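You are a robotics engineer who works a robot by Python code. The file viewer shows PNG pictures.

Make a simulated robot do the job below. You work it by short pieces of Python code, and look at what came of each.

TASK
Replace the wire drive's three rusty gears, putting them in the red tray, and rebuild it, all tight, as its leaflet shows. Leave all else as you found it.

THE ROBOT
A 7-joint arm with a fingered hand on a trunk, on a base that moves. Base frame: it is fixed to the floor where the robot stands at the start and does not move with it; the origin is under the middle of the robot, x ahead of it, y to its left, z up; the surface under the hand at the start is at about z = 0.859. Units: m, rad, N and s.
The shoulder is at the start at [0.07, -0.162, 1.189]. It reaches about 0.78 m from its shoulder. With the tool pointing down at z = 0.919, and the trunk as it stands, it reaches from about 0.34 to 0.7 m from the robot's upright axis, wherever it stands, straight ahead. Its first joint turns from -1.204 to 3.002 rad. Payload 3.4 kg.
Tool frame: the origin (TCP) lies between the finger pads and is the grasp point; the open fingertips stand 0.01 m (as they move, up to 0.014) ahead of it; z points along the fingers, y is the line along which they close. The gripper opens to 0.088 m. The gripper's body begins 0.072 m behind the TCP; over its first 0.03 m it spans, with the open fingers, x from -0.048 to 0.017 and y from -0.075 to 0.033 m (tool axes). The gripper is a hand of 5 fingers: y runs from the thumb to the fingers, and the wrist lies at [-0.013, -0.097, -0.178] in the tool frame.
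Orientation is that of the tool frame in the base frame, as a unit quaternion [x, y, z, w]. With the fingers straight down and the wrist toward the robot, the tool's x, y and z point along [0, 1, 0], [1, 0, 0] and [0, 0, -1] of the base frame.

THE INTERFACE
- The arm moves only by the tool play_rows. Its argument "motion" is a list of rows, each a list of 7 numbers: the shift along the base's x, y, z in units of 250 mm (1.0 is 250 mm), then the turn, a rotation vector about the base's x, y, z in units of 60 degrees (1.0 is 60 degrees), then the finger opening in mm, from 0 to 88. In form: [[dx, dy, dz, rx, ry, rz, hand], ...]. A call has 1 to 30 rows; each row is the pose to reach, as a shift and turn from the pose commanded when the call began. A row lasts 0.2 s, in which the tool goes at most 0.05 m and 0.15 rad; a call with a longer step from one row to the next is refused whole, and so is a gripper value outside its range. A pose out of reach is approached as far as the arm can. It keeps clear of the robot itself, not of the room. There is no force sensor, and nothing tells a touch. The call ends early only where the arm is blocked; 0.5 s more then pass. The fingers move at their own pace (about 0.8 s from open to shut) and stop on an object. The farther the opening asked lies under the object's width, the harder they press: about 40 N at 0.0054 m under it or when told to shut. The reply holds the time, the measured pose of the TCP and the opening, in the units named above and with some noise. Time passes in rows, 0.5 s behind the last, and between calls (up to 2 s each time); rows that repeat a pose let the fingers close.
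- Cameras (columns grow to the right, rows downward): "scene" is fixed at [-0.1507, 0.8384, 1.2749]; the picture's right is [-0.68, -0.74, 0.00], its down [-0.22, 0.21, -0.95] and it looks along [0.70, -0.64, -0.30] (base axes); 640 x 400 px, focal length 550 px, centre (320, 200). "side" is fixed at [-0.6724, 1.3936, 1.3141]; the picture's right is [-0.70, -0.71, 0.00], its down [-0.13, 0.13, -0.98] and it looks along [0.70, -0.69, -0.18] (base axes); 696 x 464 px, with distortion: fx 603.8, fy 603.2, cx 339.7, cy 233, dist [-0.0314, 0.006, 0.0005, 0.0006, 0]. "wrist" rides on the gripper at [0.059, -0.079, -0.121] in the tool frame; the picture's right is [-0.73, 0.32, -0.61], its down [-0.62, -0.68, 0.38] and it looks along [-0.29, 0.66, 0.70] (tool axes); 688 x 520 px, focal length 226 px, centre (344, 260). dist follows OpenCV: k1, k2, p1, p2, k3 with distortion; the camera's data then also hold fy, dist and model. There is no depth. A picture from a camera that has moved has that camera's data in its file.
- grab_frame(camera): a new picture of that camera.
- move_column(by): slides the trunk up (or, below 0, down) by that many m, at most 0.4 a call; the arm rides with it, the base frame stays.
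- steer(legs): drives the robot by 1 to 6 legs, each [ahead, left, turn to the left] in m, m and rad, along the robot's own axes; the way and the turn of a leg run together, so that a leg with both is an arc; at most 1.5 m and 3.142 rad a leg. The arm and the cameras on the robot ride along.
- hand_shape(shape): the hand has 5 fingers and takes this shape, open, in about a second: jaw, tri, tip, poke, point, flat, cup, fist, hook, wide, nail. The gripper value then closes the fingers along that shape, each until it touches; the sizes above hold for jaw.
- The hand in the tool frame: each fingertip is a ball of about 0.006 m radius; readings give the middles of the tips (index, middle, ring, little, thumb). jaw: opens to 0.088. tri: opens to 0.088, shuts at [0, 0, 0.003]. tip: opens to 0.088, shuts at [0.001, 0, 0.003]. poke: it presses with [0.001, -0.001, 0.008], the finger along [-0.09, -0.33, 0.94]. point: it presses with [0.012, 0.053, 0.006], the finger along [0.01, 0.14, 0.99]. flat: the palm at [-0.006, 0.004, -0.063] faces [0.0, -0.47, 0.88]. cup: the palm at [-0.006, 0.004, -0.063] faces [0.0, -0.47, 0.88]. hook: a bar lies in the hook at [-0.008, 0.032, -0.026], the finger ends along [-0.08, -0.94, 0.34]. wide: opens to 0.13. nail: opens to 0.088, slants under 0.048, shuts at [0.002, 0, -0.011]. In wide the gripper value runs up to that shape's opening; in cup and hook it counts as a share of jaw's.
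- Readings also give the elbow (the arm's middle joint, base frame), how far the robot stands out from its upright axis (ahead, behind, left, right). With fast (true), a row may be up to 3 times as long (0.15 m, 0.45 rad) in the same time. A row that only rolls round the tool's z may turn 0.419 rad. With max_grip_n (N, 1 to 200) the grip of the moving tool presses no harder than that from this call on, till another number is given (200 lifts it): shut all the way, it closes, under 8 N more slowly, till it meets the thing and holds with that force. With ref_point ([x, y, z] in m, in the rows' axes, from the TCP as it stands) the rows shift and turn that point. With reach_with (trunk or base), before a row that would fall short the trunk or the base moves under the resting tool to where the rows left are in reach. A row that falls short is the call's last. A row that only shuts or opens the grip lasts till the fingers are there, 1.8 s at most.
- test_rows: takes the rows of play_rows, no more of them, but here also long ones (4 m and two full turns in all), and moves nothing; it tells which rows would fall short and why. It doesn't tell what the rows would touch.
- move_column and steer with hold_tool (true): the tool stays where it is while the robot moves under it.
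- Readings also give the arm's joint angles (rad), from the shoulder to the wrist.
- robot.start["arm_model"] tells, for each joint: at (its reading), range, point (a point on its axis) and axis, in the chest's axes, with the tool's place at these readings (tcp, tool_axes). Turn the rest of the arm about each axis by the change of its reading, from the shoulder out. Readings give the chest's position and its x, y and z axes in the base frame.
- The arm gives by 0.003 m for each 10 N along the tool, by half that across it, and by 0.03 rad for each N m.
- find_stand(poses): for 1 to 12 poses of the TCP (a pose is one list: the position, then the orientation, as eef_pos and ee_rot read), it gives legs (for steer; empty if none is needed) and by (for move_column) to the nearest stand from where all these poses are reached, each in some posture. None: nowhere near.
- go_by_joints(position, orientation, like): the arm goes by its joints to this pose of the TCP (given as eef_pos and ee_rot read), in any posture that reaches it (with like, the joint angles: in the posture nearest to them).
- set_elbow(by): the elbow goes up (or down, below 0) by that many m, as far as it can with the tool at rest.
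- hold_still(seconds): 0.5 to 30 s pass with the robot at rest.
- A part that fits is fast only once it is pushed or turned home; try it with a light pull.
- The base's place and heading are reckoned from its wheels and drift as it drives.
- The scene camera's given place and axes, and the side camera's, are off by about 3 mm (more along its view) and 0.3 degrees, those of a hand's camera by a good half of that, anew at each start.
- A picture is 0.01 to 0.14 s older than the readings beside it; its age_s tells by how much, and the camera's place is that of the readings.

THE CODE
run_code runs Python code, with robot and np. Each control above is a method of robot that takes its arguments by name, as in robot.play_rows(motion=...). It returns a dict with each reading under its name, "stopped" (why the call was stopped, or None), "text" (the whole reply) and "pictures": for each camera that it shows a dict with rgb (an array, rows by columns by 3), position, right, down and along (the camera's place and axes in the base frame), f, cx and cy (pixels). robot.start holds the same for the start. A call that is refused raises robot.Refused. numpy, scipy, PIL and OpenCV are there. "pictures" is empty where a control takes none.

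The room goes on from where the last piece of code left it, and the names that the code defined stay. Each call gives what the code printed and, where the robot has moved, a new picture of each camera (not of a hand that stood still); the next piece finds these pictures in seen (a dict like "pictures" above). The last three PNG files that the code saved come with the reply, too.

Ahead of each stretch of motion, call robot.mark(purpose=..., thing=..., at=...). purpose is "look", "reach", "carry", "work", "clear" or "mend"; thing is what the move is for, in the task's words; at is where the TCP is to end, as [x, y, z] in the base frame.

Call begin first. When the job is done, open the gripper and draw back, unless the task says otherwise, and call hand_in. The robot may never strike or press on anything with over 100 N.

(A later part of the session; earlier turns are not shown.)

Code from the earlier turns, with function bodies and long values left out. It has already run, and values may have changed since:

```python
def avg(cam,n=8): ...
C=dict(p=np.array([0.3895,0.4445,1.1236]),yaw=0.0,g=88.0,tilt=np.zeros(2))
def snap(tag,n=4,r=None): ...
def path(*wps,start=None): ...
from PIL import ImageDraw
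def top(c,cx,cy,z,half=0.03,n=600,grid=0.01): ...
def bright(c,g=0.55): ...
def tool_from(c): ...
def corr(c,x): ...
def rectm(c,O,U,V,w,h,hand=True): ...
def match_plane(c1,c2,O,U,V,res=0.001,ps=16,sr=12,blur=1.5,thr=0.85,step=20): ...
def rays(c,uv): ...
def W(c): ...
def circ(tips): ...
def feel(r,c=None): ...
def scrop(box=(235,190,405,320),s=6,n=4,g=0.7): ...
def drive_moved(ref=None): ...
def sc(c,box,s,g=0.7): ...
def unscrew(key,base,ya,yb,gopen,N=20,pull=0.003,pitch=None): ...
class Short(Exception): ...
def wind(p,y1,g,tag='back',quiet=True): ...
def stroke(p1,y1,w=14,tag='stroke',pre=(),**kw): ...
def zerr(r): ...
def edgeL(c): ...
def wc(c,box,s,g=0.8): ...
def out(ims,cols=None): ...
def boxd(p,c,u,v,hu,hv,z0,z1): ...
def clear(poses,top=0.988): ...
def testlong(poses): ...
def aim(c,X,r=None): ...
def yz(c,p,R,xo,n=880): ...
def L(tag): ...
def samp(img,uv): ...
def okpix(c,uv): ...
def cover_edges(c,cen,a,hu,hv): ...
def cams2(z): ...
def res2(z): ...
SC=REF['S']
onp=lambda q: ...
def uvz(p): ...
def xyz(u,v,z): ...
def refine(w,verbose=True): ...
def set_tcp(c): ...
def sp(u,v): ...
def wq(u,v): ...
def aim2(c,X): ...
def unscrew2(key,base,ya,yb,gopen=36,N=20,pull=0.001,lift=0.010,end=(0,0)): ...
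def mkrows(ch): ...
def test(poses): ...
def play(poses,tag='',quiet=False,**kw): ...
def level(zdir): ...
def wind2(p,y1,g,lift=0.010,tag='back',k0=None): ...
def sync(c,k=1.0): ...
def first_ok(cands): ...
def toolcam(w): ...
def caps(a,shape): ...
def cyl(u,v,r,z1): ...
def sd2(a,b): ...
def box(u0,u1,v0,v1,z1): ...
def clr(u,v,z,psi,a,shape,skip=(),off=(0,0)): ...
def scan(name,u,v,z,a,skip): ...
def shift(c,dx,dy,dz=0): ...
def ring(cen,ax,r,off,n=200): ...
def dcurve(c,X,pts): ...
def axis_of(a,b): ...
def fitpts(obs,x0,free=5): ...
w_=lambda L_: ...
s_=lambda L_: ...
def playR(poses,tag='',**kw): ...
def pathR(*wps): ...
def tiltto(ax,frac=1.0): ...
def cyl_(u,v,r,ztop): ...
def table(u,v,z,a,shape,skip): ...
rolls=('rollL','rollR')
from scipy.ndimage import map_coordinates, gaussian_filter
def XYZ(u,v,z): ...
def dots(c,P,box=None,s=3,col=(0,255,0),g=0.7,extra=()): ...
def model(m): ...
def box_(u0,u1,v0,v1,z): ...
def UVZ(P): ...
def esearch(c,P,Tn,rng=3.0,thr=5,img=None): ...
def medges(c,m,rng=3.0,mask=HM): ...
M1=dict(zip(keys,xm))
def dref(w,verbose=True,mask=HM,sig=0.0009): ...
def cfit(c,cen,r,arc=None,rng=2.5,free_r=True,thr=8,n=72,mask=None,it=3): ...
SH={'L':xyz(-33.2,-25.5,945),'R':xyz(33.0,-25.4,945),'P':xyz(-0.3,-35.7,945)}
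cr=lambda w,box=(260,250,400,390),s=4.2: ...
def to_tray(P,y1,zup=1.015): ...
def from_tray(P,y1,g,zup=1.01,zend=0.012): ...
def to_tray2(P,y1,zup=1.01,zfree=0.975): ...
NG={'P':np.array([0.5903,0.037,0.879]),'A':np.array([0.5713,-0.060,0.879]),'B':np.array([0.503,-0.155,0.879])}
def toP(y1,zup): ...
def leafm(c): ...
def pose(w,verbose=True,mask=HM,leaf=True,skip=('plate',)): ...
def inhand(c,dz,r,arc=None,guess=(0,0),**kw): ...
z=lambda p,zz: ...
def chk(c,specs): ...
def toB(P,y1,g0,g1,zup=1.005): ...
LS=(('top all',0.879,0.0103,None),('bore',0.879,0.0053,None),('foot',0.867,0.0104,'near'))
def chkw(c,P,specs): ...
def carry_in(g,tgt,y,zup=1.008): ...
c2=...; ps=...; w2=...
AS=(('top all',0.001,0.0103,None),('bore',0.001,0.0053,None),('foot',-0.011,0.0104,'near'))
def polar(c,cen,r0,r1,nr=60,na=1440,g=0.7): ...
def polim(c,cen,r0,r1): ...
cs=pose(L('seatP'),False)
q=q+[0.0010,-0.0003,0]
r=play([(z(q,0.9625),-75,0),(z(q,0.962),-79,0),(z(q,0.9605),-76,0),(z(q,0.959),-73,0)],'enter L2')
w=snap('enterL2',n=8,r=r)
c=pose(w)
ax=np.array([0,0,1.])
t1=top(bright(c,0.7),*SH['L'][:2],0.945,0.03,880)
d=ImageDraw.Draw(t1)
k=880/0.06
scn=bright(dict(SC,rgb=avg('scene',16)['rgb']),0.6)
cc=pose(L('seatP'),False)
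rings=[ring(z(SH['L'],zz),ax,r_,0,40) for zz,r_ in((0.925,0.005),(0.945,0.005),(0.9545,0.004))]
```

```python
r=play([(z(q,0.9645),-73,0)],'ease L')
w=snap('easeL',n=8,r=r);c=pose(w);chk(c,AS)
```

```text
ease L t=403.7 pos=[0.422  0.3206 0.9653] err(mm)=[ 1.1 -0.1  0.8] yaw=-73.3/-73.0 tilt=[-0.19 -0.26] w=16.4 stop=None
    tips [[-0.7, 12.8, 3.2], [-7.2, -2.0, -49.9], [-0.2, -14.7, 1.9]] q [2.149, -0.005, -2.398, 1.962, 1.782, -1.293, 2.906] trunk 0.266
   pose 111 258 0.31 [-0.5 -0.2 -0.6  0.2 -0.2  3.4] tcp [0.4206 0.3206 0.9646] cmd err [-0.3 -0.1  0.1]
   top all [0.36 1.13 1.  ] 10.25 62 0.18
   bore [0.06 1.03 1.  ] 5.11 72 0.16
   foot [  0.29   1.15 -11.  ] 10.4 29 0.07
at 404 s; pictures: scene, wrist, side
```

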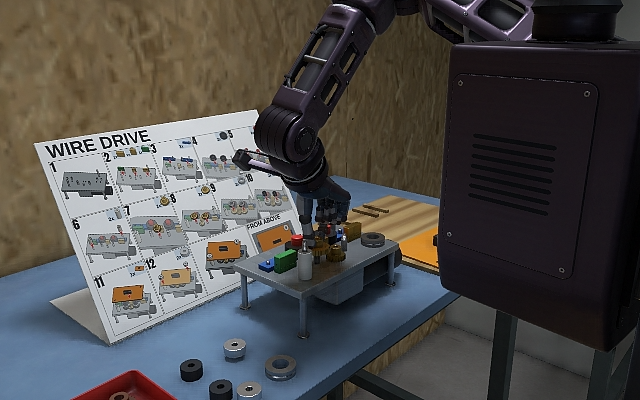

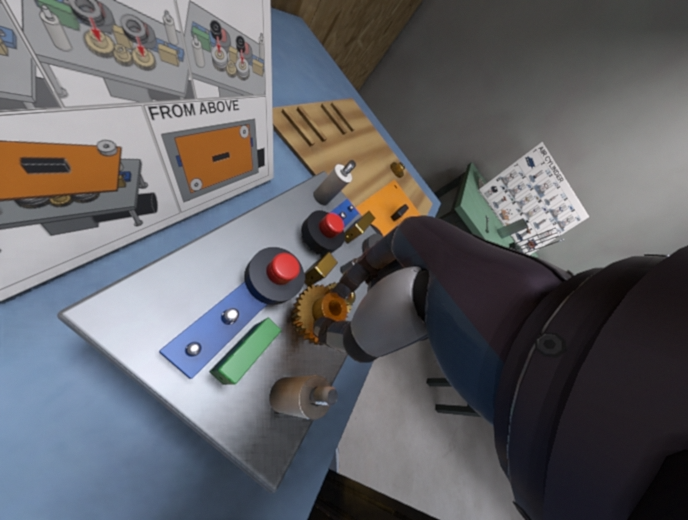

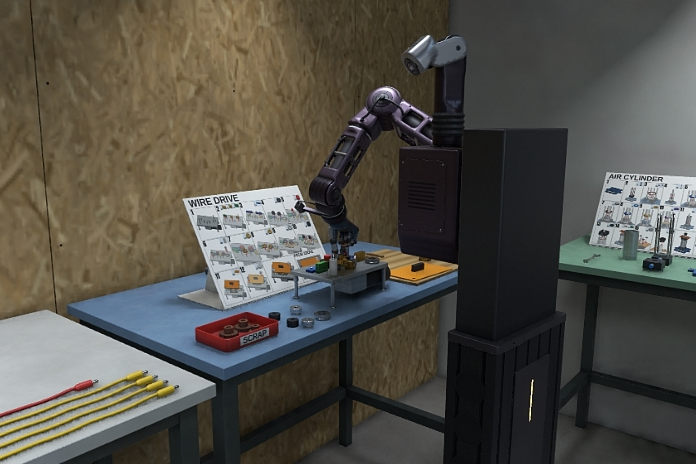

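```python
q=q+[0.0002,-0.0009,0]
r=play([(z(q,0.9648),-73,0),(z(q,0.964),-73,0),(z(q,0.9625),-74,0),(z(q,0.961),-75,0),(z(q,0.9595),-73,0)],'enter L3')
w=snap('enterL3',n=8,r=r);c=pose(w);chk(c,AS)
out([cr(L('enterL2')),cr(w),scrop((280,205,364,289),7)],3)
```

```text
enter L3 t=405.1 pos=[0.4219 0.3198 0.9597] err(mm)=[0.8 0.  0.2] yaw=-73.4/-73.0 tilt=[-0.06 -0.36] w=16.4 stop=None
    tips [[-0.7, 12.8, 3.2], [-7.2, -2.0, -49.9], [-0.2, -14.7, 1.9]] q [2.135, -0.005, -2.405, 1.957, 1.773, -1.286, 2.911] trunk 0.266
   pose 105 258 0.31 [-0.1  0.5 -0.4  0.1  1.7  1.8] tcp [0.4214 0.3194 0.9595] cmd err [ 0.3 -0.4 -0. ]
   top all [0.29 1.06 1.  ] 10.34 60 0.14
   bore [0.09 0.99 1.  ] 5.04 72 0.16
   foot [  0.2    1.13 -11.  ] 10.4 29 0.1
at 405 s; pictures: scene, wrist, side, o90.png
```

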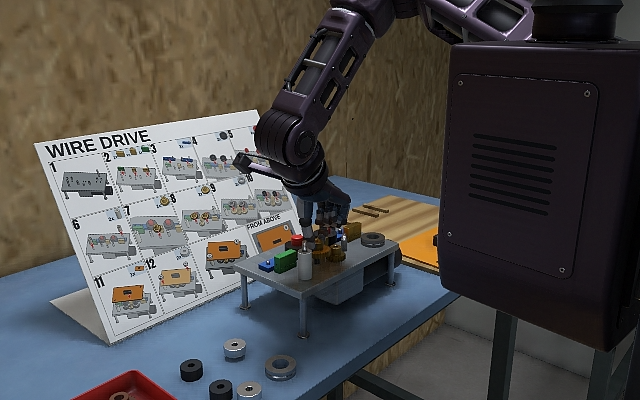

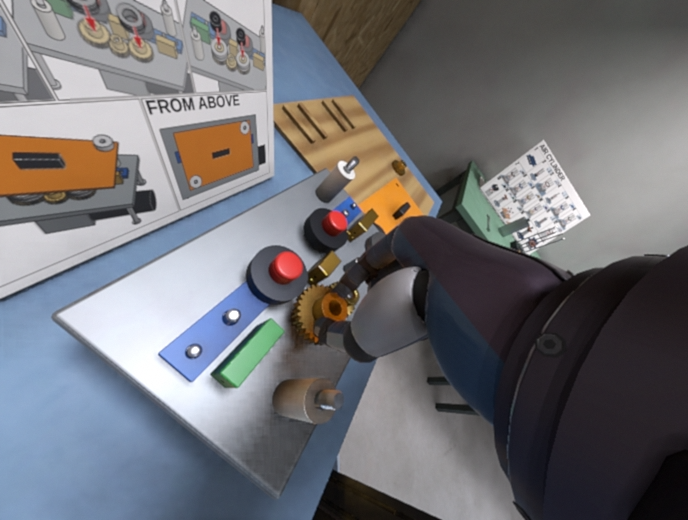

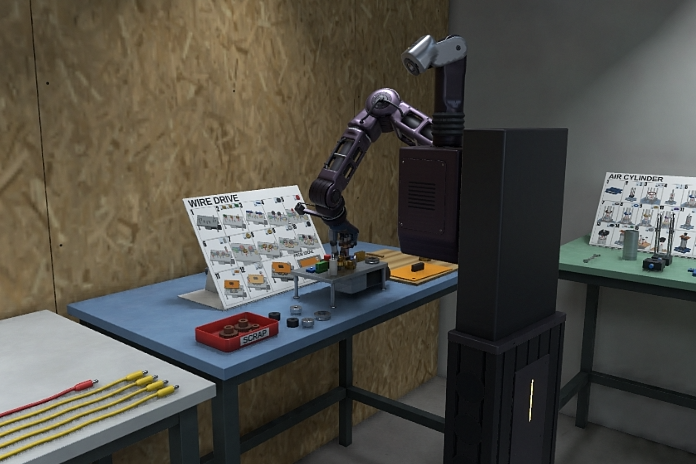

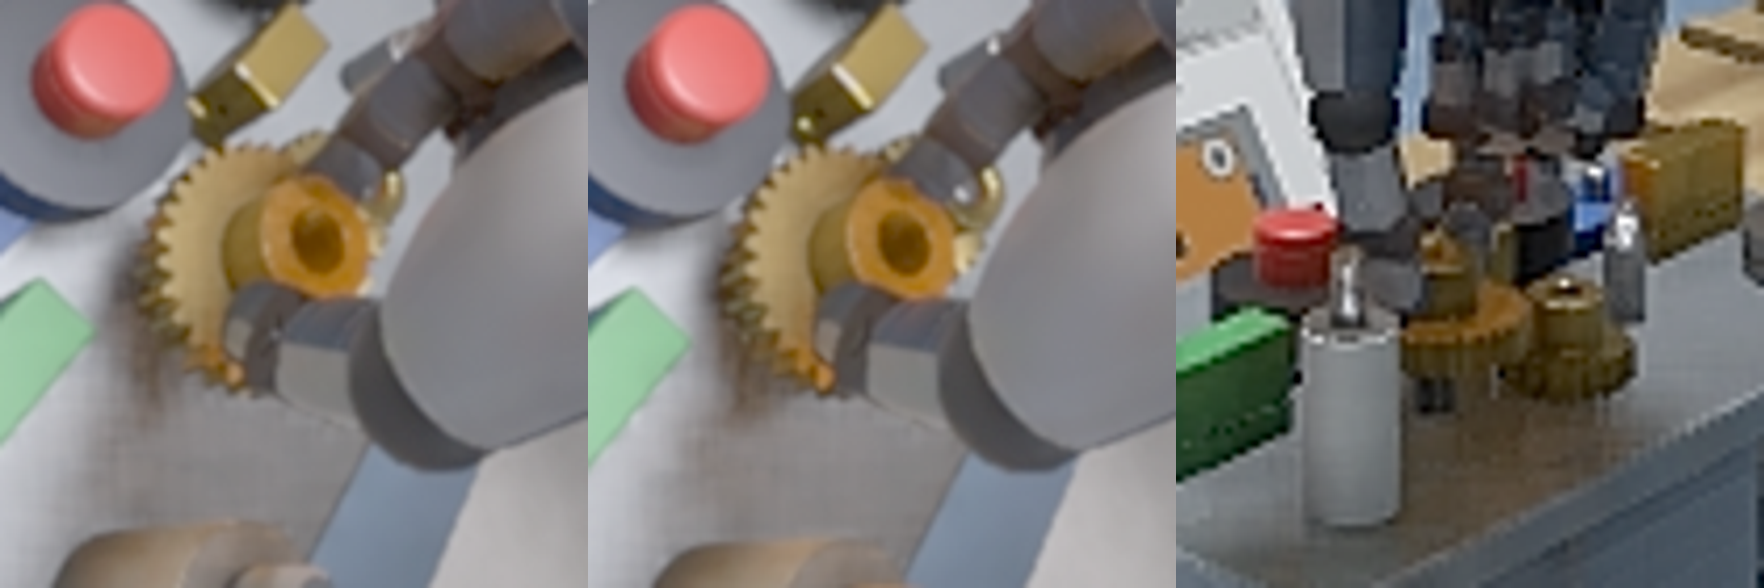

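```python
def phase(c,cen,N,r0,r1,a0,a1,g=0.7):
    im=polar(c,cen,r0,r1,nr=8).astype(float).mean(0);a=np.arange(1440)/4;m=((a-a0)%360)<=((a1-a0)%360)
    s=im[:,0]+im[:,1]-im[:,2]*1.0;s=s-gaussian_filter(s,1440/N/2,mode='wrap');zc=(s[m]*np.exp(1j*N*np.radians(a[m]))).sum()
    return round(float(np.degrees(np.angle(zc))/N%(360/N)),1),round(float(abs(zc)/m.sum()),1)
gc=c['tcp']+[0.0002,0.0011,0.001-0.012]
print('gear',phase(c,gc,30,0.0185,0.0200,5,80),'before',phase(c2,c2['tcp']+[0.0007,0.0006,-0.011],30,0.0185,0.020,5,55),'pinion',phase(cs,np.array([0.4141,0.2875,0.933]),21,0.0125,0.0142,35,112))
out([polim(c,gc,0.014,0.024)],1)
```

```text
gear (6.5, 9.8) before (1.7, 9.0) pinion (4.2, 7.3)
at 405 s; pictures: o91.png
```

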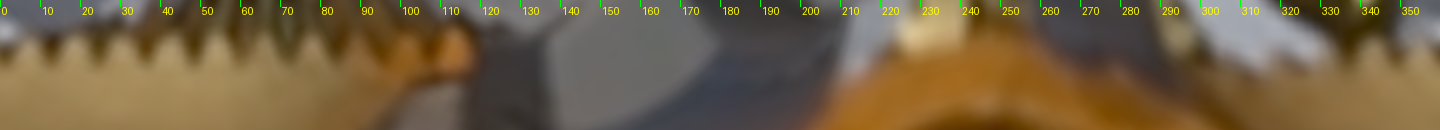

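```python
q=q+[-0.0003,0.0001,0]
r=play([(z(q,0.956),-75,0),(z(q,0.953),-75,0),(z(q,0.9505),-75,0),(z(q,0.948),-75,0)],'mesh L')
w=snap('meshL',n=8,r=r);c=pose(w);chk(c,AS)
gc=c['tcp']+[0.0002,0.0011,0.001-0.012];print('gear',phase(c,gc,30,0.0185,0.0200,5,80))
if c['tcp'][2]<0.9488:
    r=play([(z(q,0.945),-75,0),(z(q,0.9425),-75,0),(z(q,0.9402),-75,0)],'seat L')
    w=snap('seatL',n=8,r=r);c=pose(w);chk(c,AS)
    chkw(c,SH['L'],(('top',0.945,0.0103,None),('foot',0.933,0.0104,'near')))
out([cr(L('meshL')),cr(w),scrop((280,205,364,289),7)],3)
```

```text
mesh L t=406.2 pos=[0.4207 0.3205 0.9481] err(mm)=[-0.1  0.6  0.1] yaw=-74.9/-75.0 tilt=[-0.08 -0.24] w=15.1 stop=None
    tips [[0.4, 13.2, 3.2], [-7.2, -2.0, -49.9], [-0.2, -13.5, 2.6]] q [2.103, -0.017, -2.416, 1.939, 1.77, -1.281, 2.939] trunk 0.266
   pose 79 276 0.27 [-0.6 -0.9 -0.5  0.3  0.6  0.5] tcp [0.4205 0.3201 0.948 ] cmd err [-0.3  0.2  0. ]
   top all [0.2  0.68 1.  ] 10.5 60 0.19
   bore [-0.32 -0.73  1.  ] 4.77 67 0.22
   foot [  0.22   1.03 -11.  ] 10.4 29 0.09
gear (6.6, 10.8)
seat L t=407.0 pos=[0.4211 0.3198 0.9425] err(mm)=[ 0.3 -0.1  2.3] yaw=-75.1/-75.0 tilt=[-0.2  -0.26] w=15.0 stop=None
    tips [[1.0, 12.1, 2.5], [-7.2, -2.0, -49.9], [-1.2, -13.4, 2.4]] q [2.089, -0.021, -2.423, 1.934, 1.759, -1.278, 2.951] trunk 0.266
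   pose 76 271 0.29 [-0.2 -0.6  0.7 -0.1  1.   0.6] tcp [0.4205 0.32   0.9433] cmd err [-0.3  0.2  3.1]
   top all [0.2  0.12 1.  ] 10.38 58 0.27
   bore [0.89 0.64 1.  ] 5.07 60 0.11
   foot [ -0.02   0.42 -11.  ] 10.4 27 0.11
   top [0.421  0.3206 0.945 ] rel [0.42 0.55 1.66] 10.29 61 0.28
   foot [0.4207 0.3209 0.933 ] rel [  0.11   0.84 -10.34] 10.4 29 0.11
at 407 s; pictures: scene, wrist, side, o92.png
```

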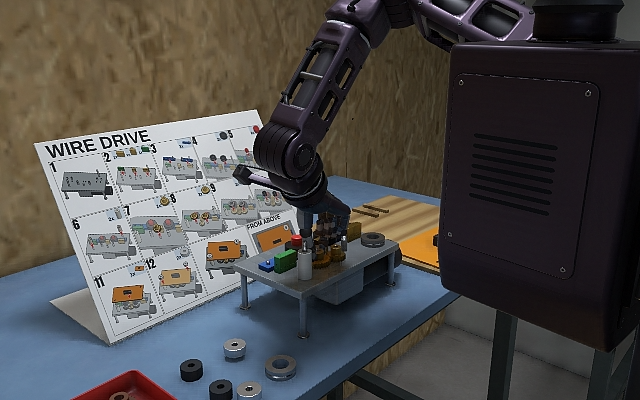

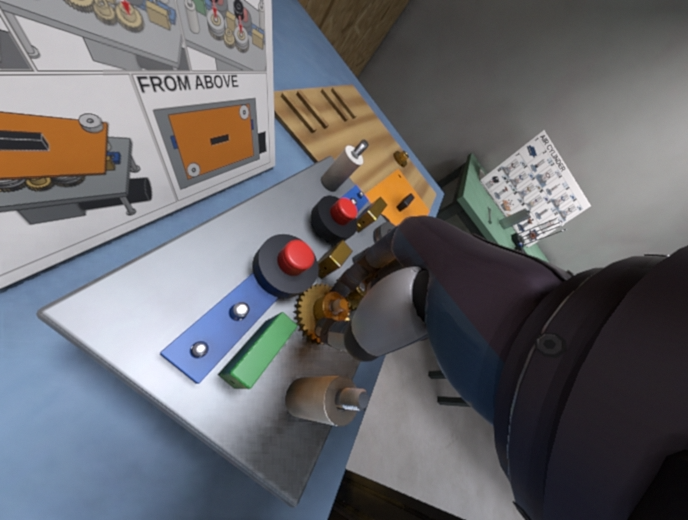

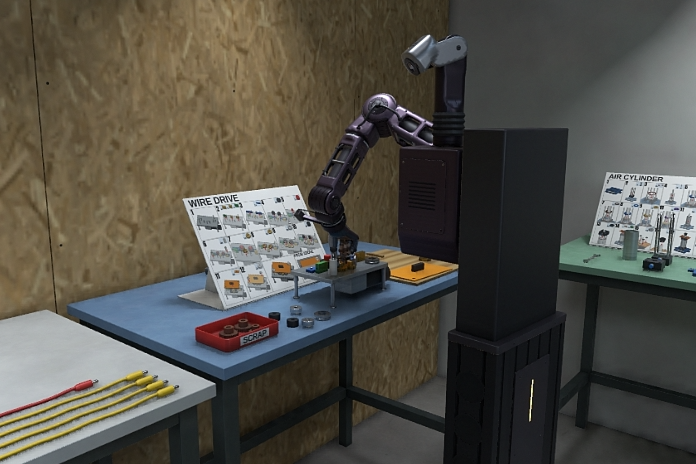

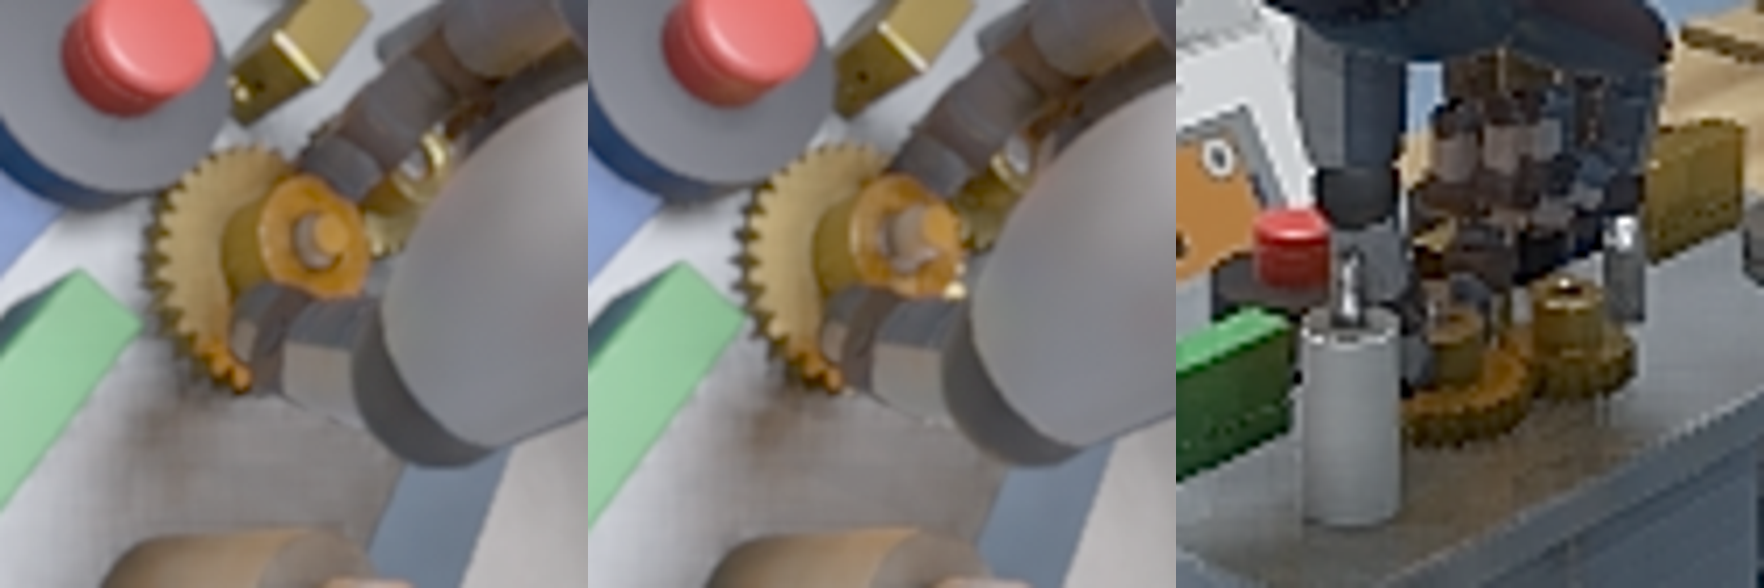

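```python
p0=z(q,0.943);P=NG['B']+[0,0,-0.001]
ps=first_ok([toB(P,-95,24,32),toB(P,-85,24,32)])
robot.mark(purpose='clear',thing='new gear for the left shaft',at=(p0+[0,0,0.03]).tolist())
play([(p0,-75,24)],'open',quiet=True)
robot.mark(purpose='reach',thing='new gear for the right shaft',at=P.tolist())
r=play(ps,'above B')
w=snap('aboveB',n=8,r=r);c=set_tcp(W(w));print(c['tcp'])
chkw(c,P,LS)
out([top(bright(c,0.7),*P[:2],0.879,0.03,700),scrop((280,205,364,289),8.3)],2)
```

```text
path 0 row 8, 9, 10, 11, 12, 13, 14, 15 (row 8: joint 3, 6 at its end (1 is at the shoulder); short by 0.021 m and 0.
path 1 row 8, 9, 10, 11, 12, 13 (row 8: joint 3, 6 at its end (1 is at the shoulder); short by 0.008 m and 0.0 rad; a
Traceback (most recent call last):
  File "code128", line 2, in <module>
    ps=first_ok([toB(P,-95,24,32),toB(P,-85,24,32)])
  File "code63", line 8, in first_ok
    raise Short('no path')
Short: no path
at 407 s; pictures: scene, wrist, side
```

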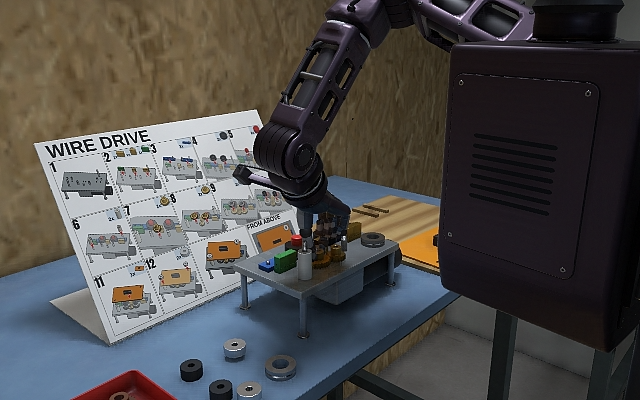

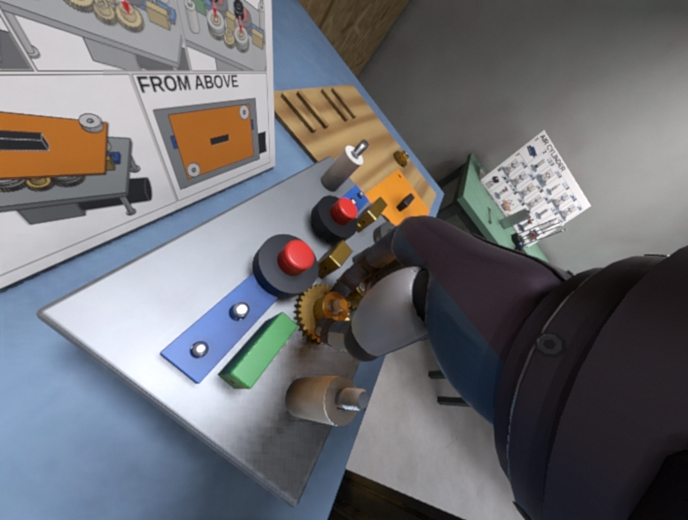

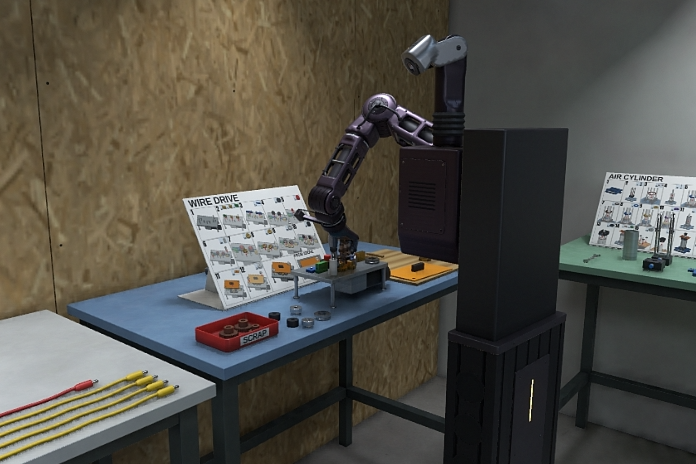

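```python
def toB2(P,y1,g0,g1,xm,zm,ym):
    y0=C['yaw']
    return path((p0+[0,0,0.010],y0,g0),(p0+[0,0,0.028],y0,g0),([p0[0]+0.004,p0[1]-0.03,0.982],y0,g1),([0.445,0.20,0.982],ym,g1),([xm,0.09,zm],ym,g1),(P+[0,0.05,0.07],y1,g1),(P+[0,0.008,0.042],y1,g1),(P+[0,0,0.026],y1,g1),(P+[0,0,0.016],y1,g1),start=(p0,y0,g0))
for y1,xm,zm,ym in((-95,0.49,0.975,-78),(-85,0.49,0.975,-76),(-76,0.49,0.975,-76),(-76,0.52,0.975,-70),(-60,0.49,0.975,-65)):
    ps=toB2(P,y1,24,32,xm,zm,ym);print(y1,xm,len(ps),str(test(ps))[:150],clear(ps[4:],0.96))
```

```text
-95 0.49 18 None {'drive': 0.039, 'tray': 0.338, 'leaf': 0.12}
-85 0.49 18 None {'drive': 0.039, 'tray': 0.337, 'leaf': 0.124}
-76 0.49 18 None {'drive': 0.039, 'tray': 0.337, 'leaf': 0.124}
-76 0.52 18 None {'drive': 0.039, 'tray': 0.334, 'leaf': 0.108}
-60 0.49 18 None {'drive': 0.039, 'tray': 0.332, 'leaf': 0.141}
at 407 s; pictures: scene, wrist, side
```

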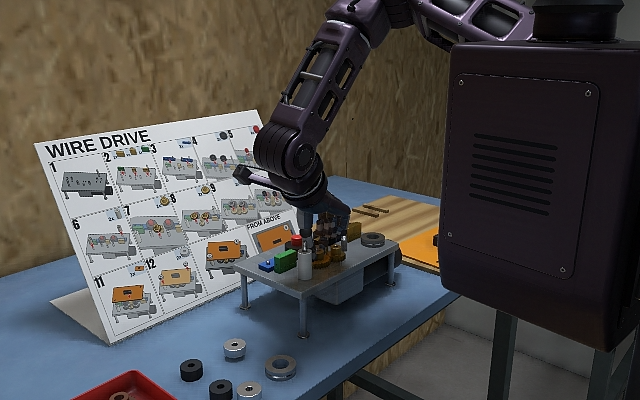

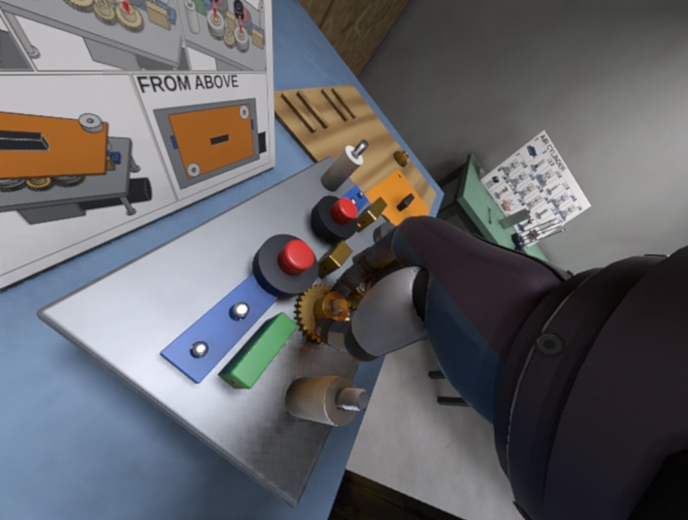

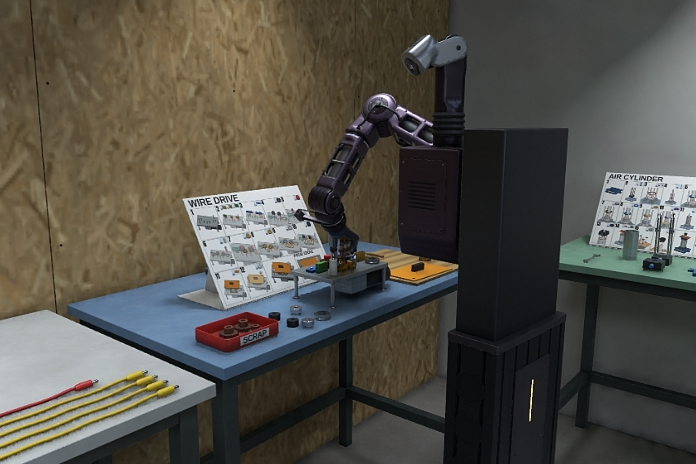

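```python
ps=toB2(P,-76,24,32,0.49,0.975,-76)
robot.mark(purpose='clear',thing='new gear for the left shaft',at=(p0+[0,0,0.03]).tolist())
play([(p0,-75,24)],'open',quiet=True)
robot.mark(purpose='reach',thing='new gear for the right shaft',at=P.tolist())
r=play(ps,'above B')
w=snap('aboveB',n=8,r=r);c=set_tcp(W(w));print(c['tcp'])
chkw(c,P,LS)
out([top(bright(c,0.7),*P[:2],0.879,0.03,700),scrop((280,205,364,289),8.3)],2)
```

```text
above B t=412.0 pos=[ 0.5012 -0.156   0.8951] err(mm)=[-1.8 -1.   1.1] yaw=-76.3/-76.0 tilt=[-0.11 -0.01] w=31.2 stop=None
    tips [[0.1, 22.6, 4.1], [-7.5, -3.3, -39.8], [0.1, -23.8, 3.0]] q [1.658, 1.11, -2.162, 1.234, 1.065, -1.096, 1.733] trunk 0.266
[ 0.4997 -0.1547  0.8949]
   top all [ 0.5019 -0.1526  0.879 ] rel [  2.14   2.08 -15.89] 10.16 71 0.18
   bore [ 0.5031 -0.1556  0.879 ] rel [  3.38  -0.89 -15.89] 7.18 53 0.29
   foot [ 0.5035 -0.1535  0.867 ] rel [  3.73   1.24 -27.89] 10.4 23 0.57
at 412 s; pictures: scene, wrist, side, o93.png
```

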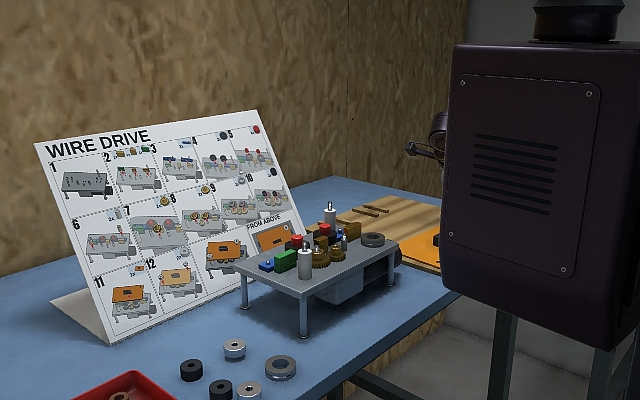

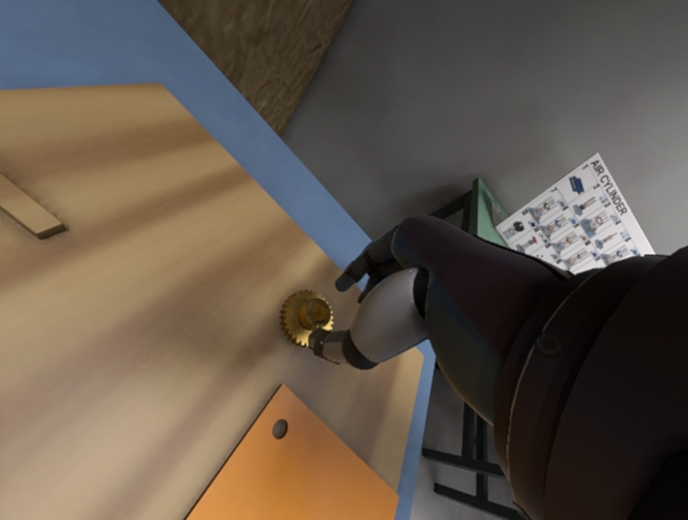

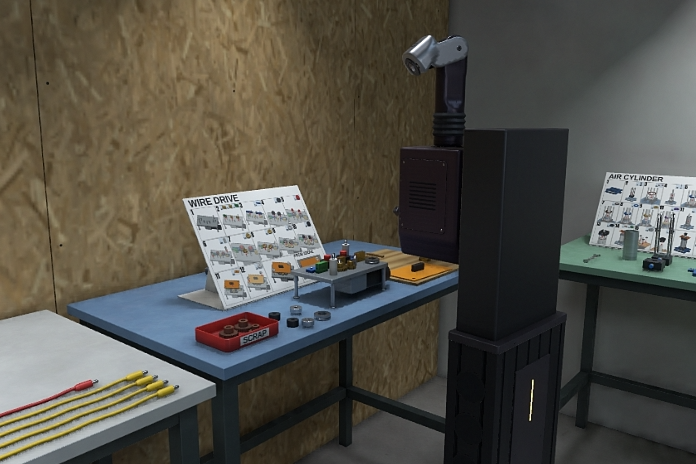

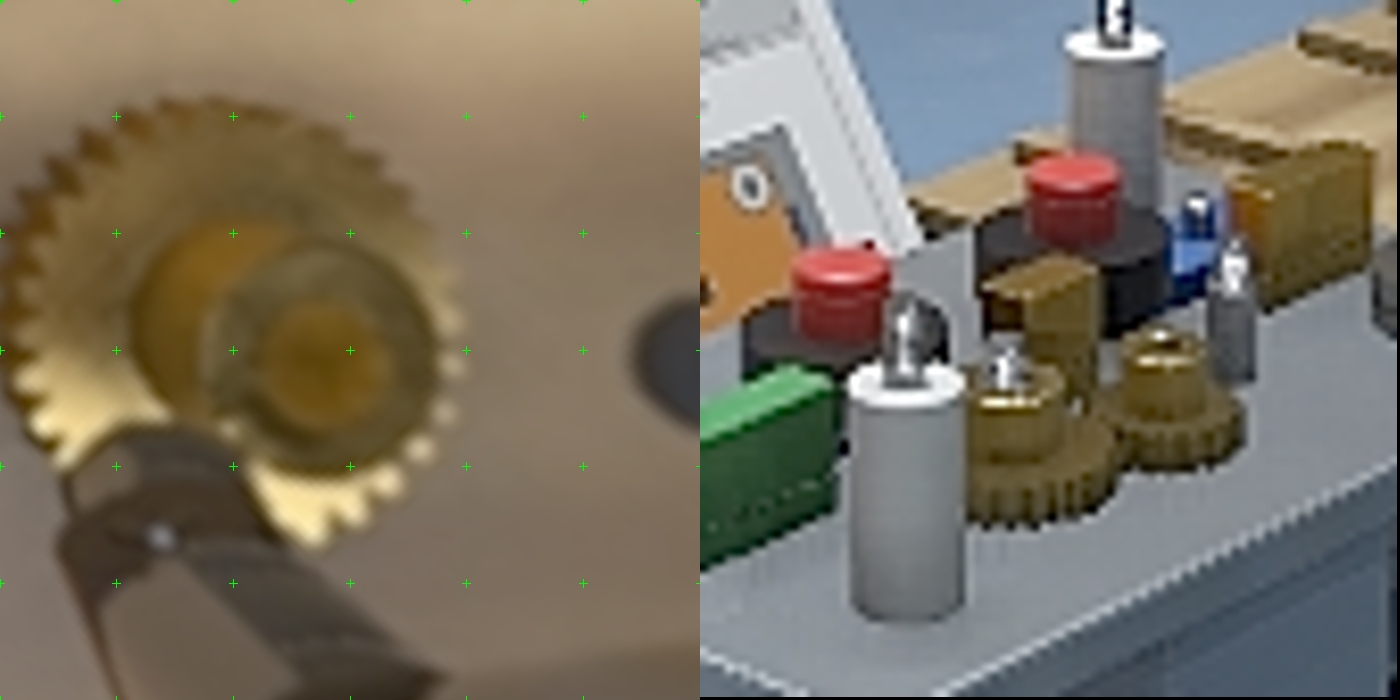

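```python
g=z(C['p']+[0.0020,0.0022,0],0.8777)
r=play([(g+[0,0,0.007],-76,29),(g,-76,29),(g,-76,0)],'grip B',max_grip_n=8)
w=snap('gripB',n=8,r=r);c=set_tcp(W(w));print(c['tcp']);chk(c,AS)
tgt=z(SH['R']+[0.0,-0.0008,0],0.9775)
def carryB(xm,ym):
    return path((g+[0,0,0.006],-76,0),(g+[0,0,0.025],-76,0),(g+[0,0.03,0.06],-76,0),([xm,0.08,0.975],ym,0),([0.445,0.19,0.990],-88,0),(tgt+[0.003,-0.018,0.012],-94,0),(tgt+[0,-0.002,0.007],-95,0),(tgt+[0,0,0.003],-95,0),(tgt,-95,0))
if 0.014<r['width']<0.023:
    ps=first_ok([carryB(0.49,-78),carryB(0.50,-76),carryB(0.48,-82)])
    robot.mark(purpose='carry',thing='new gear for the right shaft',at=z(SH['R'],0.944).tolist())
    r=play(ps,'over shaft R');w2=snap('overR',n=12,r=r);c2=pose(w2);chk(c2,AS)
    out([cr(w),cr(w2),scrop((300,205,384,289),7)],3)
else: out([cr(w)])
```

```text
grip B t=414.1 pos=[ 0.5029 -0.1536  0.879 ] err(mm)=[-2.1 -0.8  1.3] yaw=-76.3/-76.0 tilt=[-0.11 -0.01] w=16.2 stop=None
    tips [[-0.5, 12.5, 3.5], [-6.8, -2.8, -44.0], [0.3, -14.8, 2.2]] q [1.607, 1.084, -2.157, 1.199, 1.065, -1.061, 1.756] trunk 0.266
[ 0.504  -0.1528  0.8766]
   top all [-1.18  0.22  1.  ] 10.1 64 0.17
   bore [-1.31  0.09  1.  ] 5.58 72 0.09
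   foot [ -1.25   0.56 -11.  ] 10.4 27 0.14
path 0 17 {'drive': 0.012, 'tray': 0.326, 'leaf': 0.123}
over shaft R t=417.9 pos=[0.4275 0.2546 0.9773] err(mm)=[-0.3 -0.  -0.2] yaw=-95.4/-95.0 tilt=[-0.24 -0.22] w=15.8 stop=None
    tips [[-0.1, 12.0, 2.3], [-7.1, -1.4, -49.2], [0.3, -14.8, 2.2]] q [2.196, 0.12, -2.524, 1.906, 1.965, -1.309, 2.953] trunk 0.266
   pose 0 250 0.18 [-0.4 -1.2  0.5  1.  -0.2  0.2] tcp [0.4267 0.2538 0.9775] cmd err [-1.1 -0.8 -0. ]
   top all [-0.05  0.9   1.  ] 10.13 62 0.31
   bore [-0.38  0.82  1.  ] 5.09 72 0.08
   foot [ -0.04   0.57 -11.  ] 10.4 28 0.15
at 418 s; pictures: scene, wrist, side, o94.png
```

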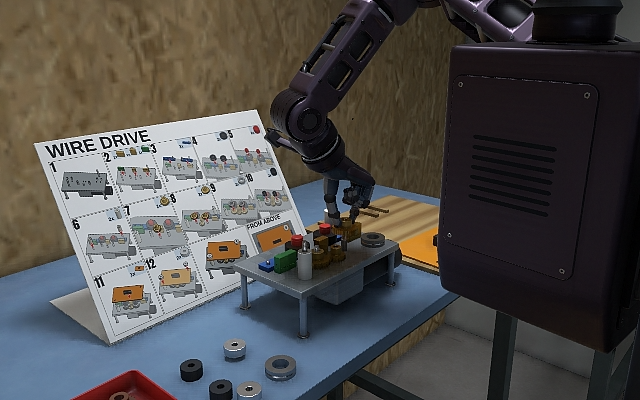

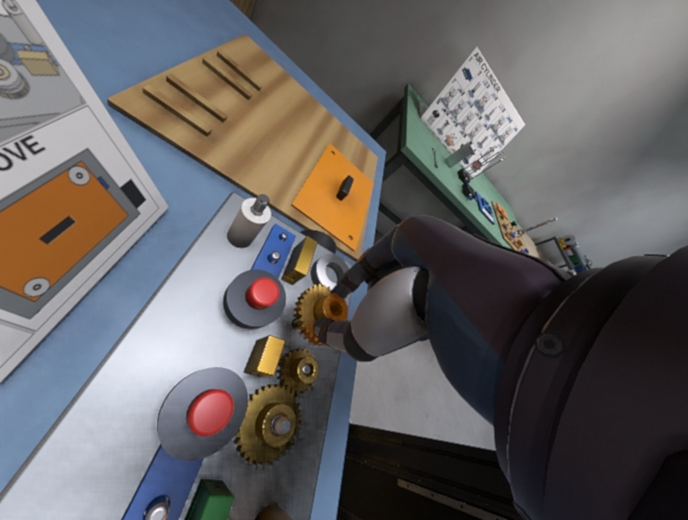

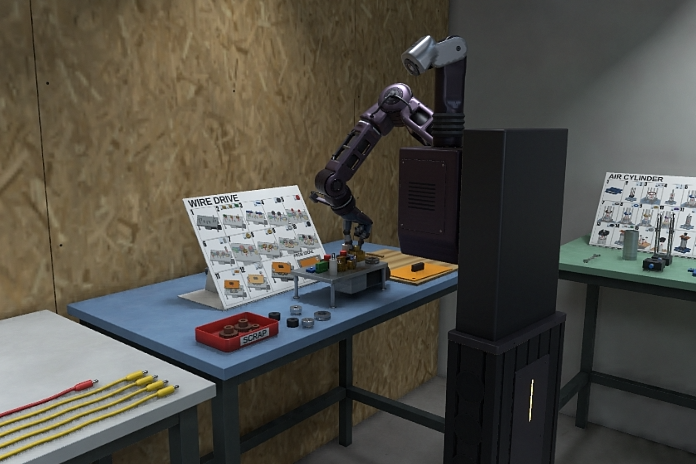

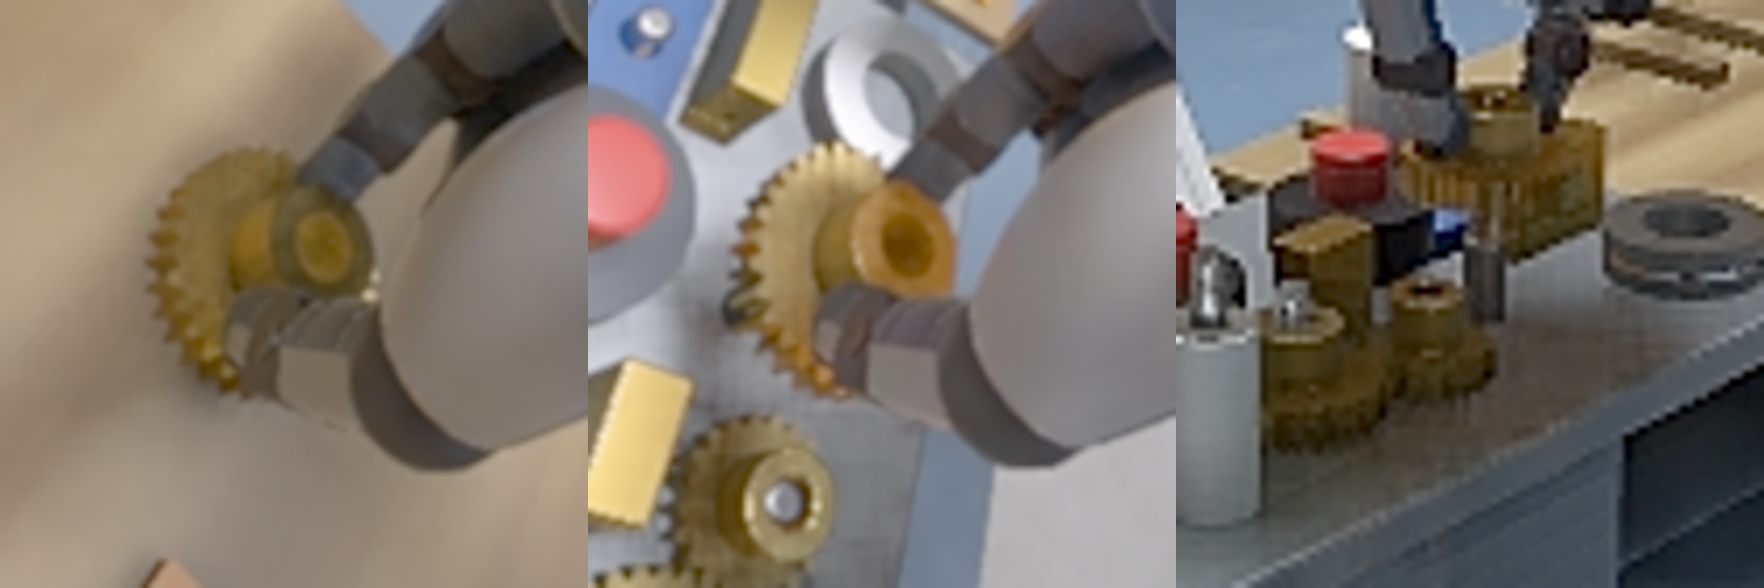

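```python
chkw(c2,SH['P'],(('P top',0.945,0.0083,None),('P bore',0.945,0.0042,None),('P shaft',0.9426,0.003,None),('P foot',0.933,0.0084,'near')))
chkw(c2,SH['L'],(('L top',0.945,0.0103,None),('L shaft',0.954,0.003,None),('L foot',0.933,0.0104,'near')))
gc=c2['tcp']+[-0.0001,0.0007,-0.011]
print('gear',phase(c2,gc,30,0.0185,0.0200,-30,70),'pinion',phase(c2,z(SH['P'],0.933),21,0.0125,0.0142,230,350),phase(c2,z(SH['P'],0.933),21,0.0125,0.0142,330,60))
out([polim(c2,gc,0.014,0.024),polim(c2,z(SH['P'],0.933),0.009,0.019),polim(c2,z(SH['L'],0.933),0.014,0.024)],1)
out([top(bright(c2,0.6),0.418,0.300,0.933,0.045,1100,0)])
```

```text
P top [0.4143 0.2878 0.945 ] rel [-12.46  33.99 -32.49] 8.21 69 0.19
   P bore [0.4143 0.2878 0.945 ] rel [-12.45  33.9  -32.49] 4.22 72 0.19
   P shaft [0.4142 0.2875 0.9426] rel [-12.52  33.62 -34.89] 2.86 72 0.31
   P foot [0.4139 0.2872 0.933 ] rel [-12.87  33.32 -44.49] 8.4 38 0.18
   L top [0.4205 0.3212 0.945 ] rel [ -6.27  67.38 -32.49] 10.32 72 0.26
   L shaft [0.4209 0.3213 0.954 ] rel [ -5.81  67.49 -23.49] 3.0 72 0.07
   L foot [0.4204 0.3211 0.933 ] rel [ -6.3   67.23 -44.49] 10.4 37 0.12
gear (5.9, 7.5) pinion (3.6, 5.1) (4.9, 4.1)
at 418 s; pictures: o95.png, o96.png
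```

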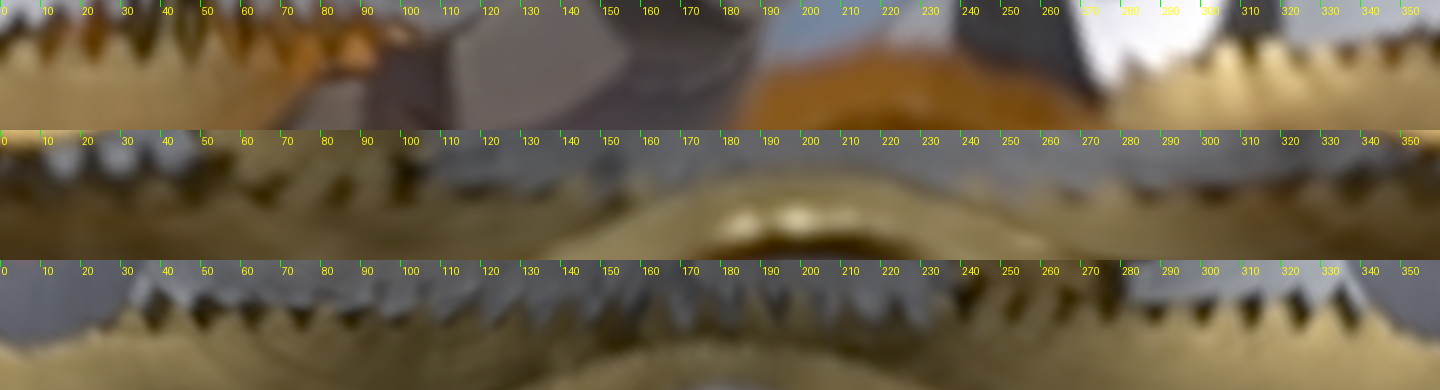

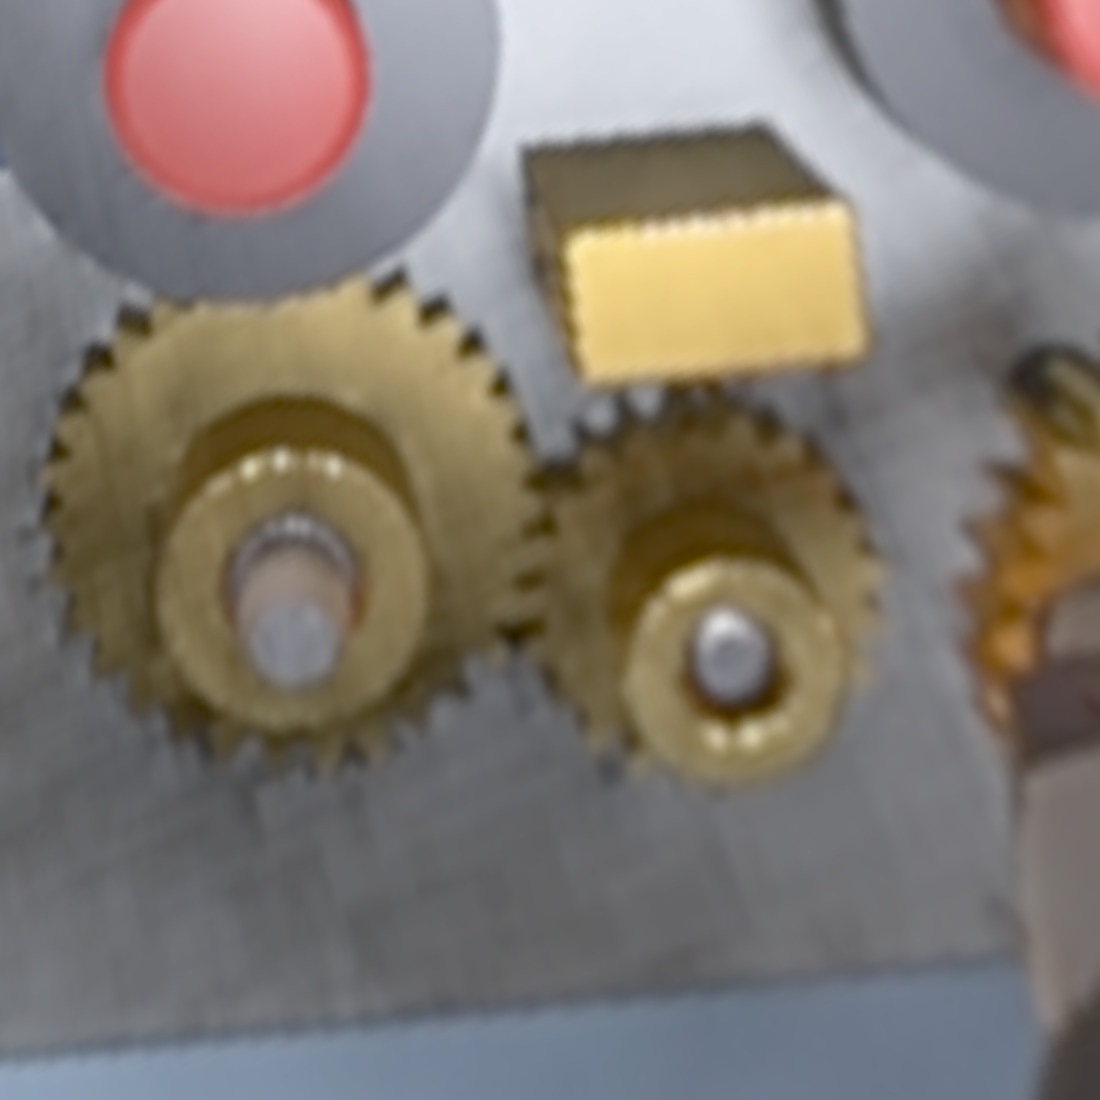

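```python
SH['L']=np.array([0.4210,0.3212,0.945]);SH['R']=np.array([0.4277,0.2553,0.945]);SH['P']=np.array([0.4142,0.2875,0.945])
robot.mark(purpose='work',thing='new gear for the right shaft',at=z(SH['R'],0.944).tolist())
q=C['p']+[0.0011,0.0007,0]
r=play([(z(q,0.9765),-92,0),(z(q,0.973),-92,0),(z(q,0.969),-92,0),(z(q,0.966),-92,0)],'enter R')
w=snap('enterR',n=12,r=r);c=pose(w);chk(c,AS)
chkw(c,SH['P'],(('P bore',0.945,0.0042,None),('P shaft',0.9426,0.003,None)));chkw(c,SH['L'],(('L shaft',0.954,0.003,None),))
print('gear',phase(c,c['tcp']+[-0.0001,0.0007,-0.011],30,0.0185,0.0200,-30,70))
out([cr(w2),cr(w),scrop((300,205,384,289),7)],3)
```

```text
enter R t=419.0 pos=[0.4291 0.2557 0.9643] err(mm)=[ 0.2  0.4 -1.7] yaw=-92.3/-92.0 tilt=[-0.   -0.11] w=15.8 stop=None
    tips [[-0.1, 12.0, 2.3], [-7.1, -1.4, -49.2], [0.3, -14.8, 2.2]] q [2.171, 0.112, -2.531, 1.913, 1.916, -1.285, 2.946] trunk 0.266
   pose 0 254 0.16 [-0.7 -0.7 -0.1  1.2 -0.6 -0.1] tcp [0.4287 0.2551 0.9666] cmd err [-0.2 -0.3  0.6]
   top all [0.32 0.29 1.  ] 9.73 69 0.71
   bore [-0.56  0.94  1.  ] 5.09 72 0.09
   foot [ -0.27   0.98 -11.  ] 10.4 26 0.14
   P bore [0.4142 0.2877 0.945 ] rel [-14.5   32.6  -21.57] 4.21 72 0.1
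   P shaft [0.4141 0.2874 0.9426] rel [-14.59  32.32 -23.97] 2.89 72 0.2
   L shaft [0.421  0.3214 0.954 ] rel [ -7.73  66.33 -12.57] 3.15 69 0.21
gear (9.6, 8.7)
at 419 s; pictures: scene, wrist, side, o97.png
```

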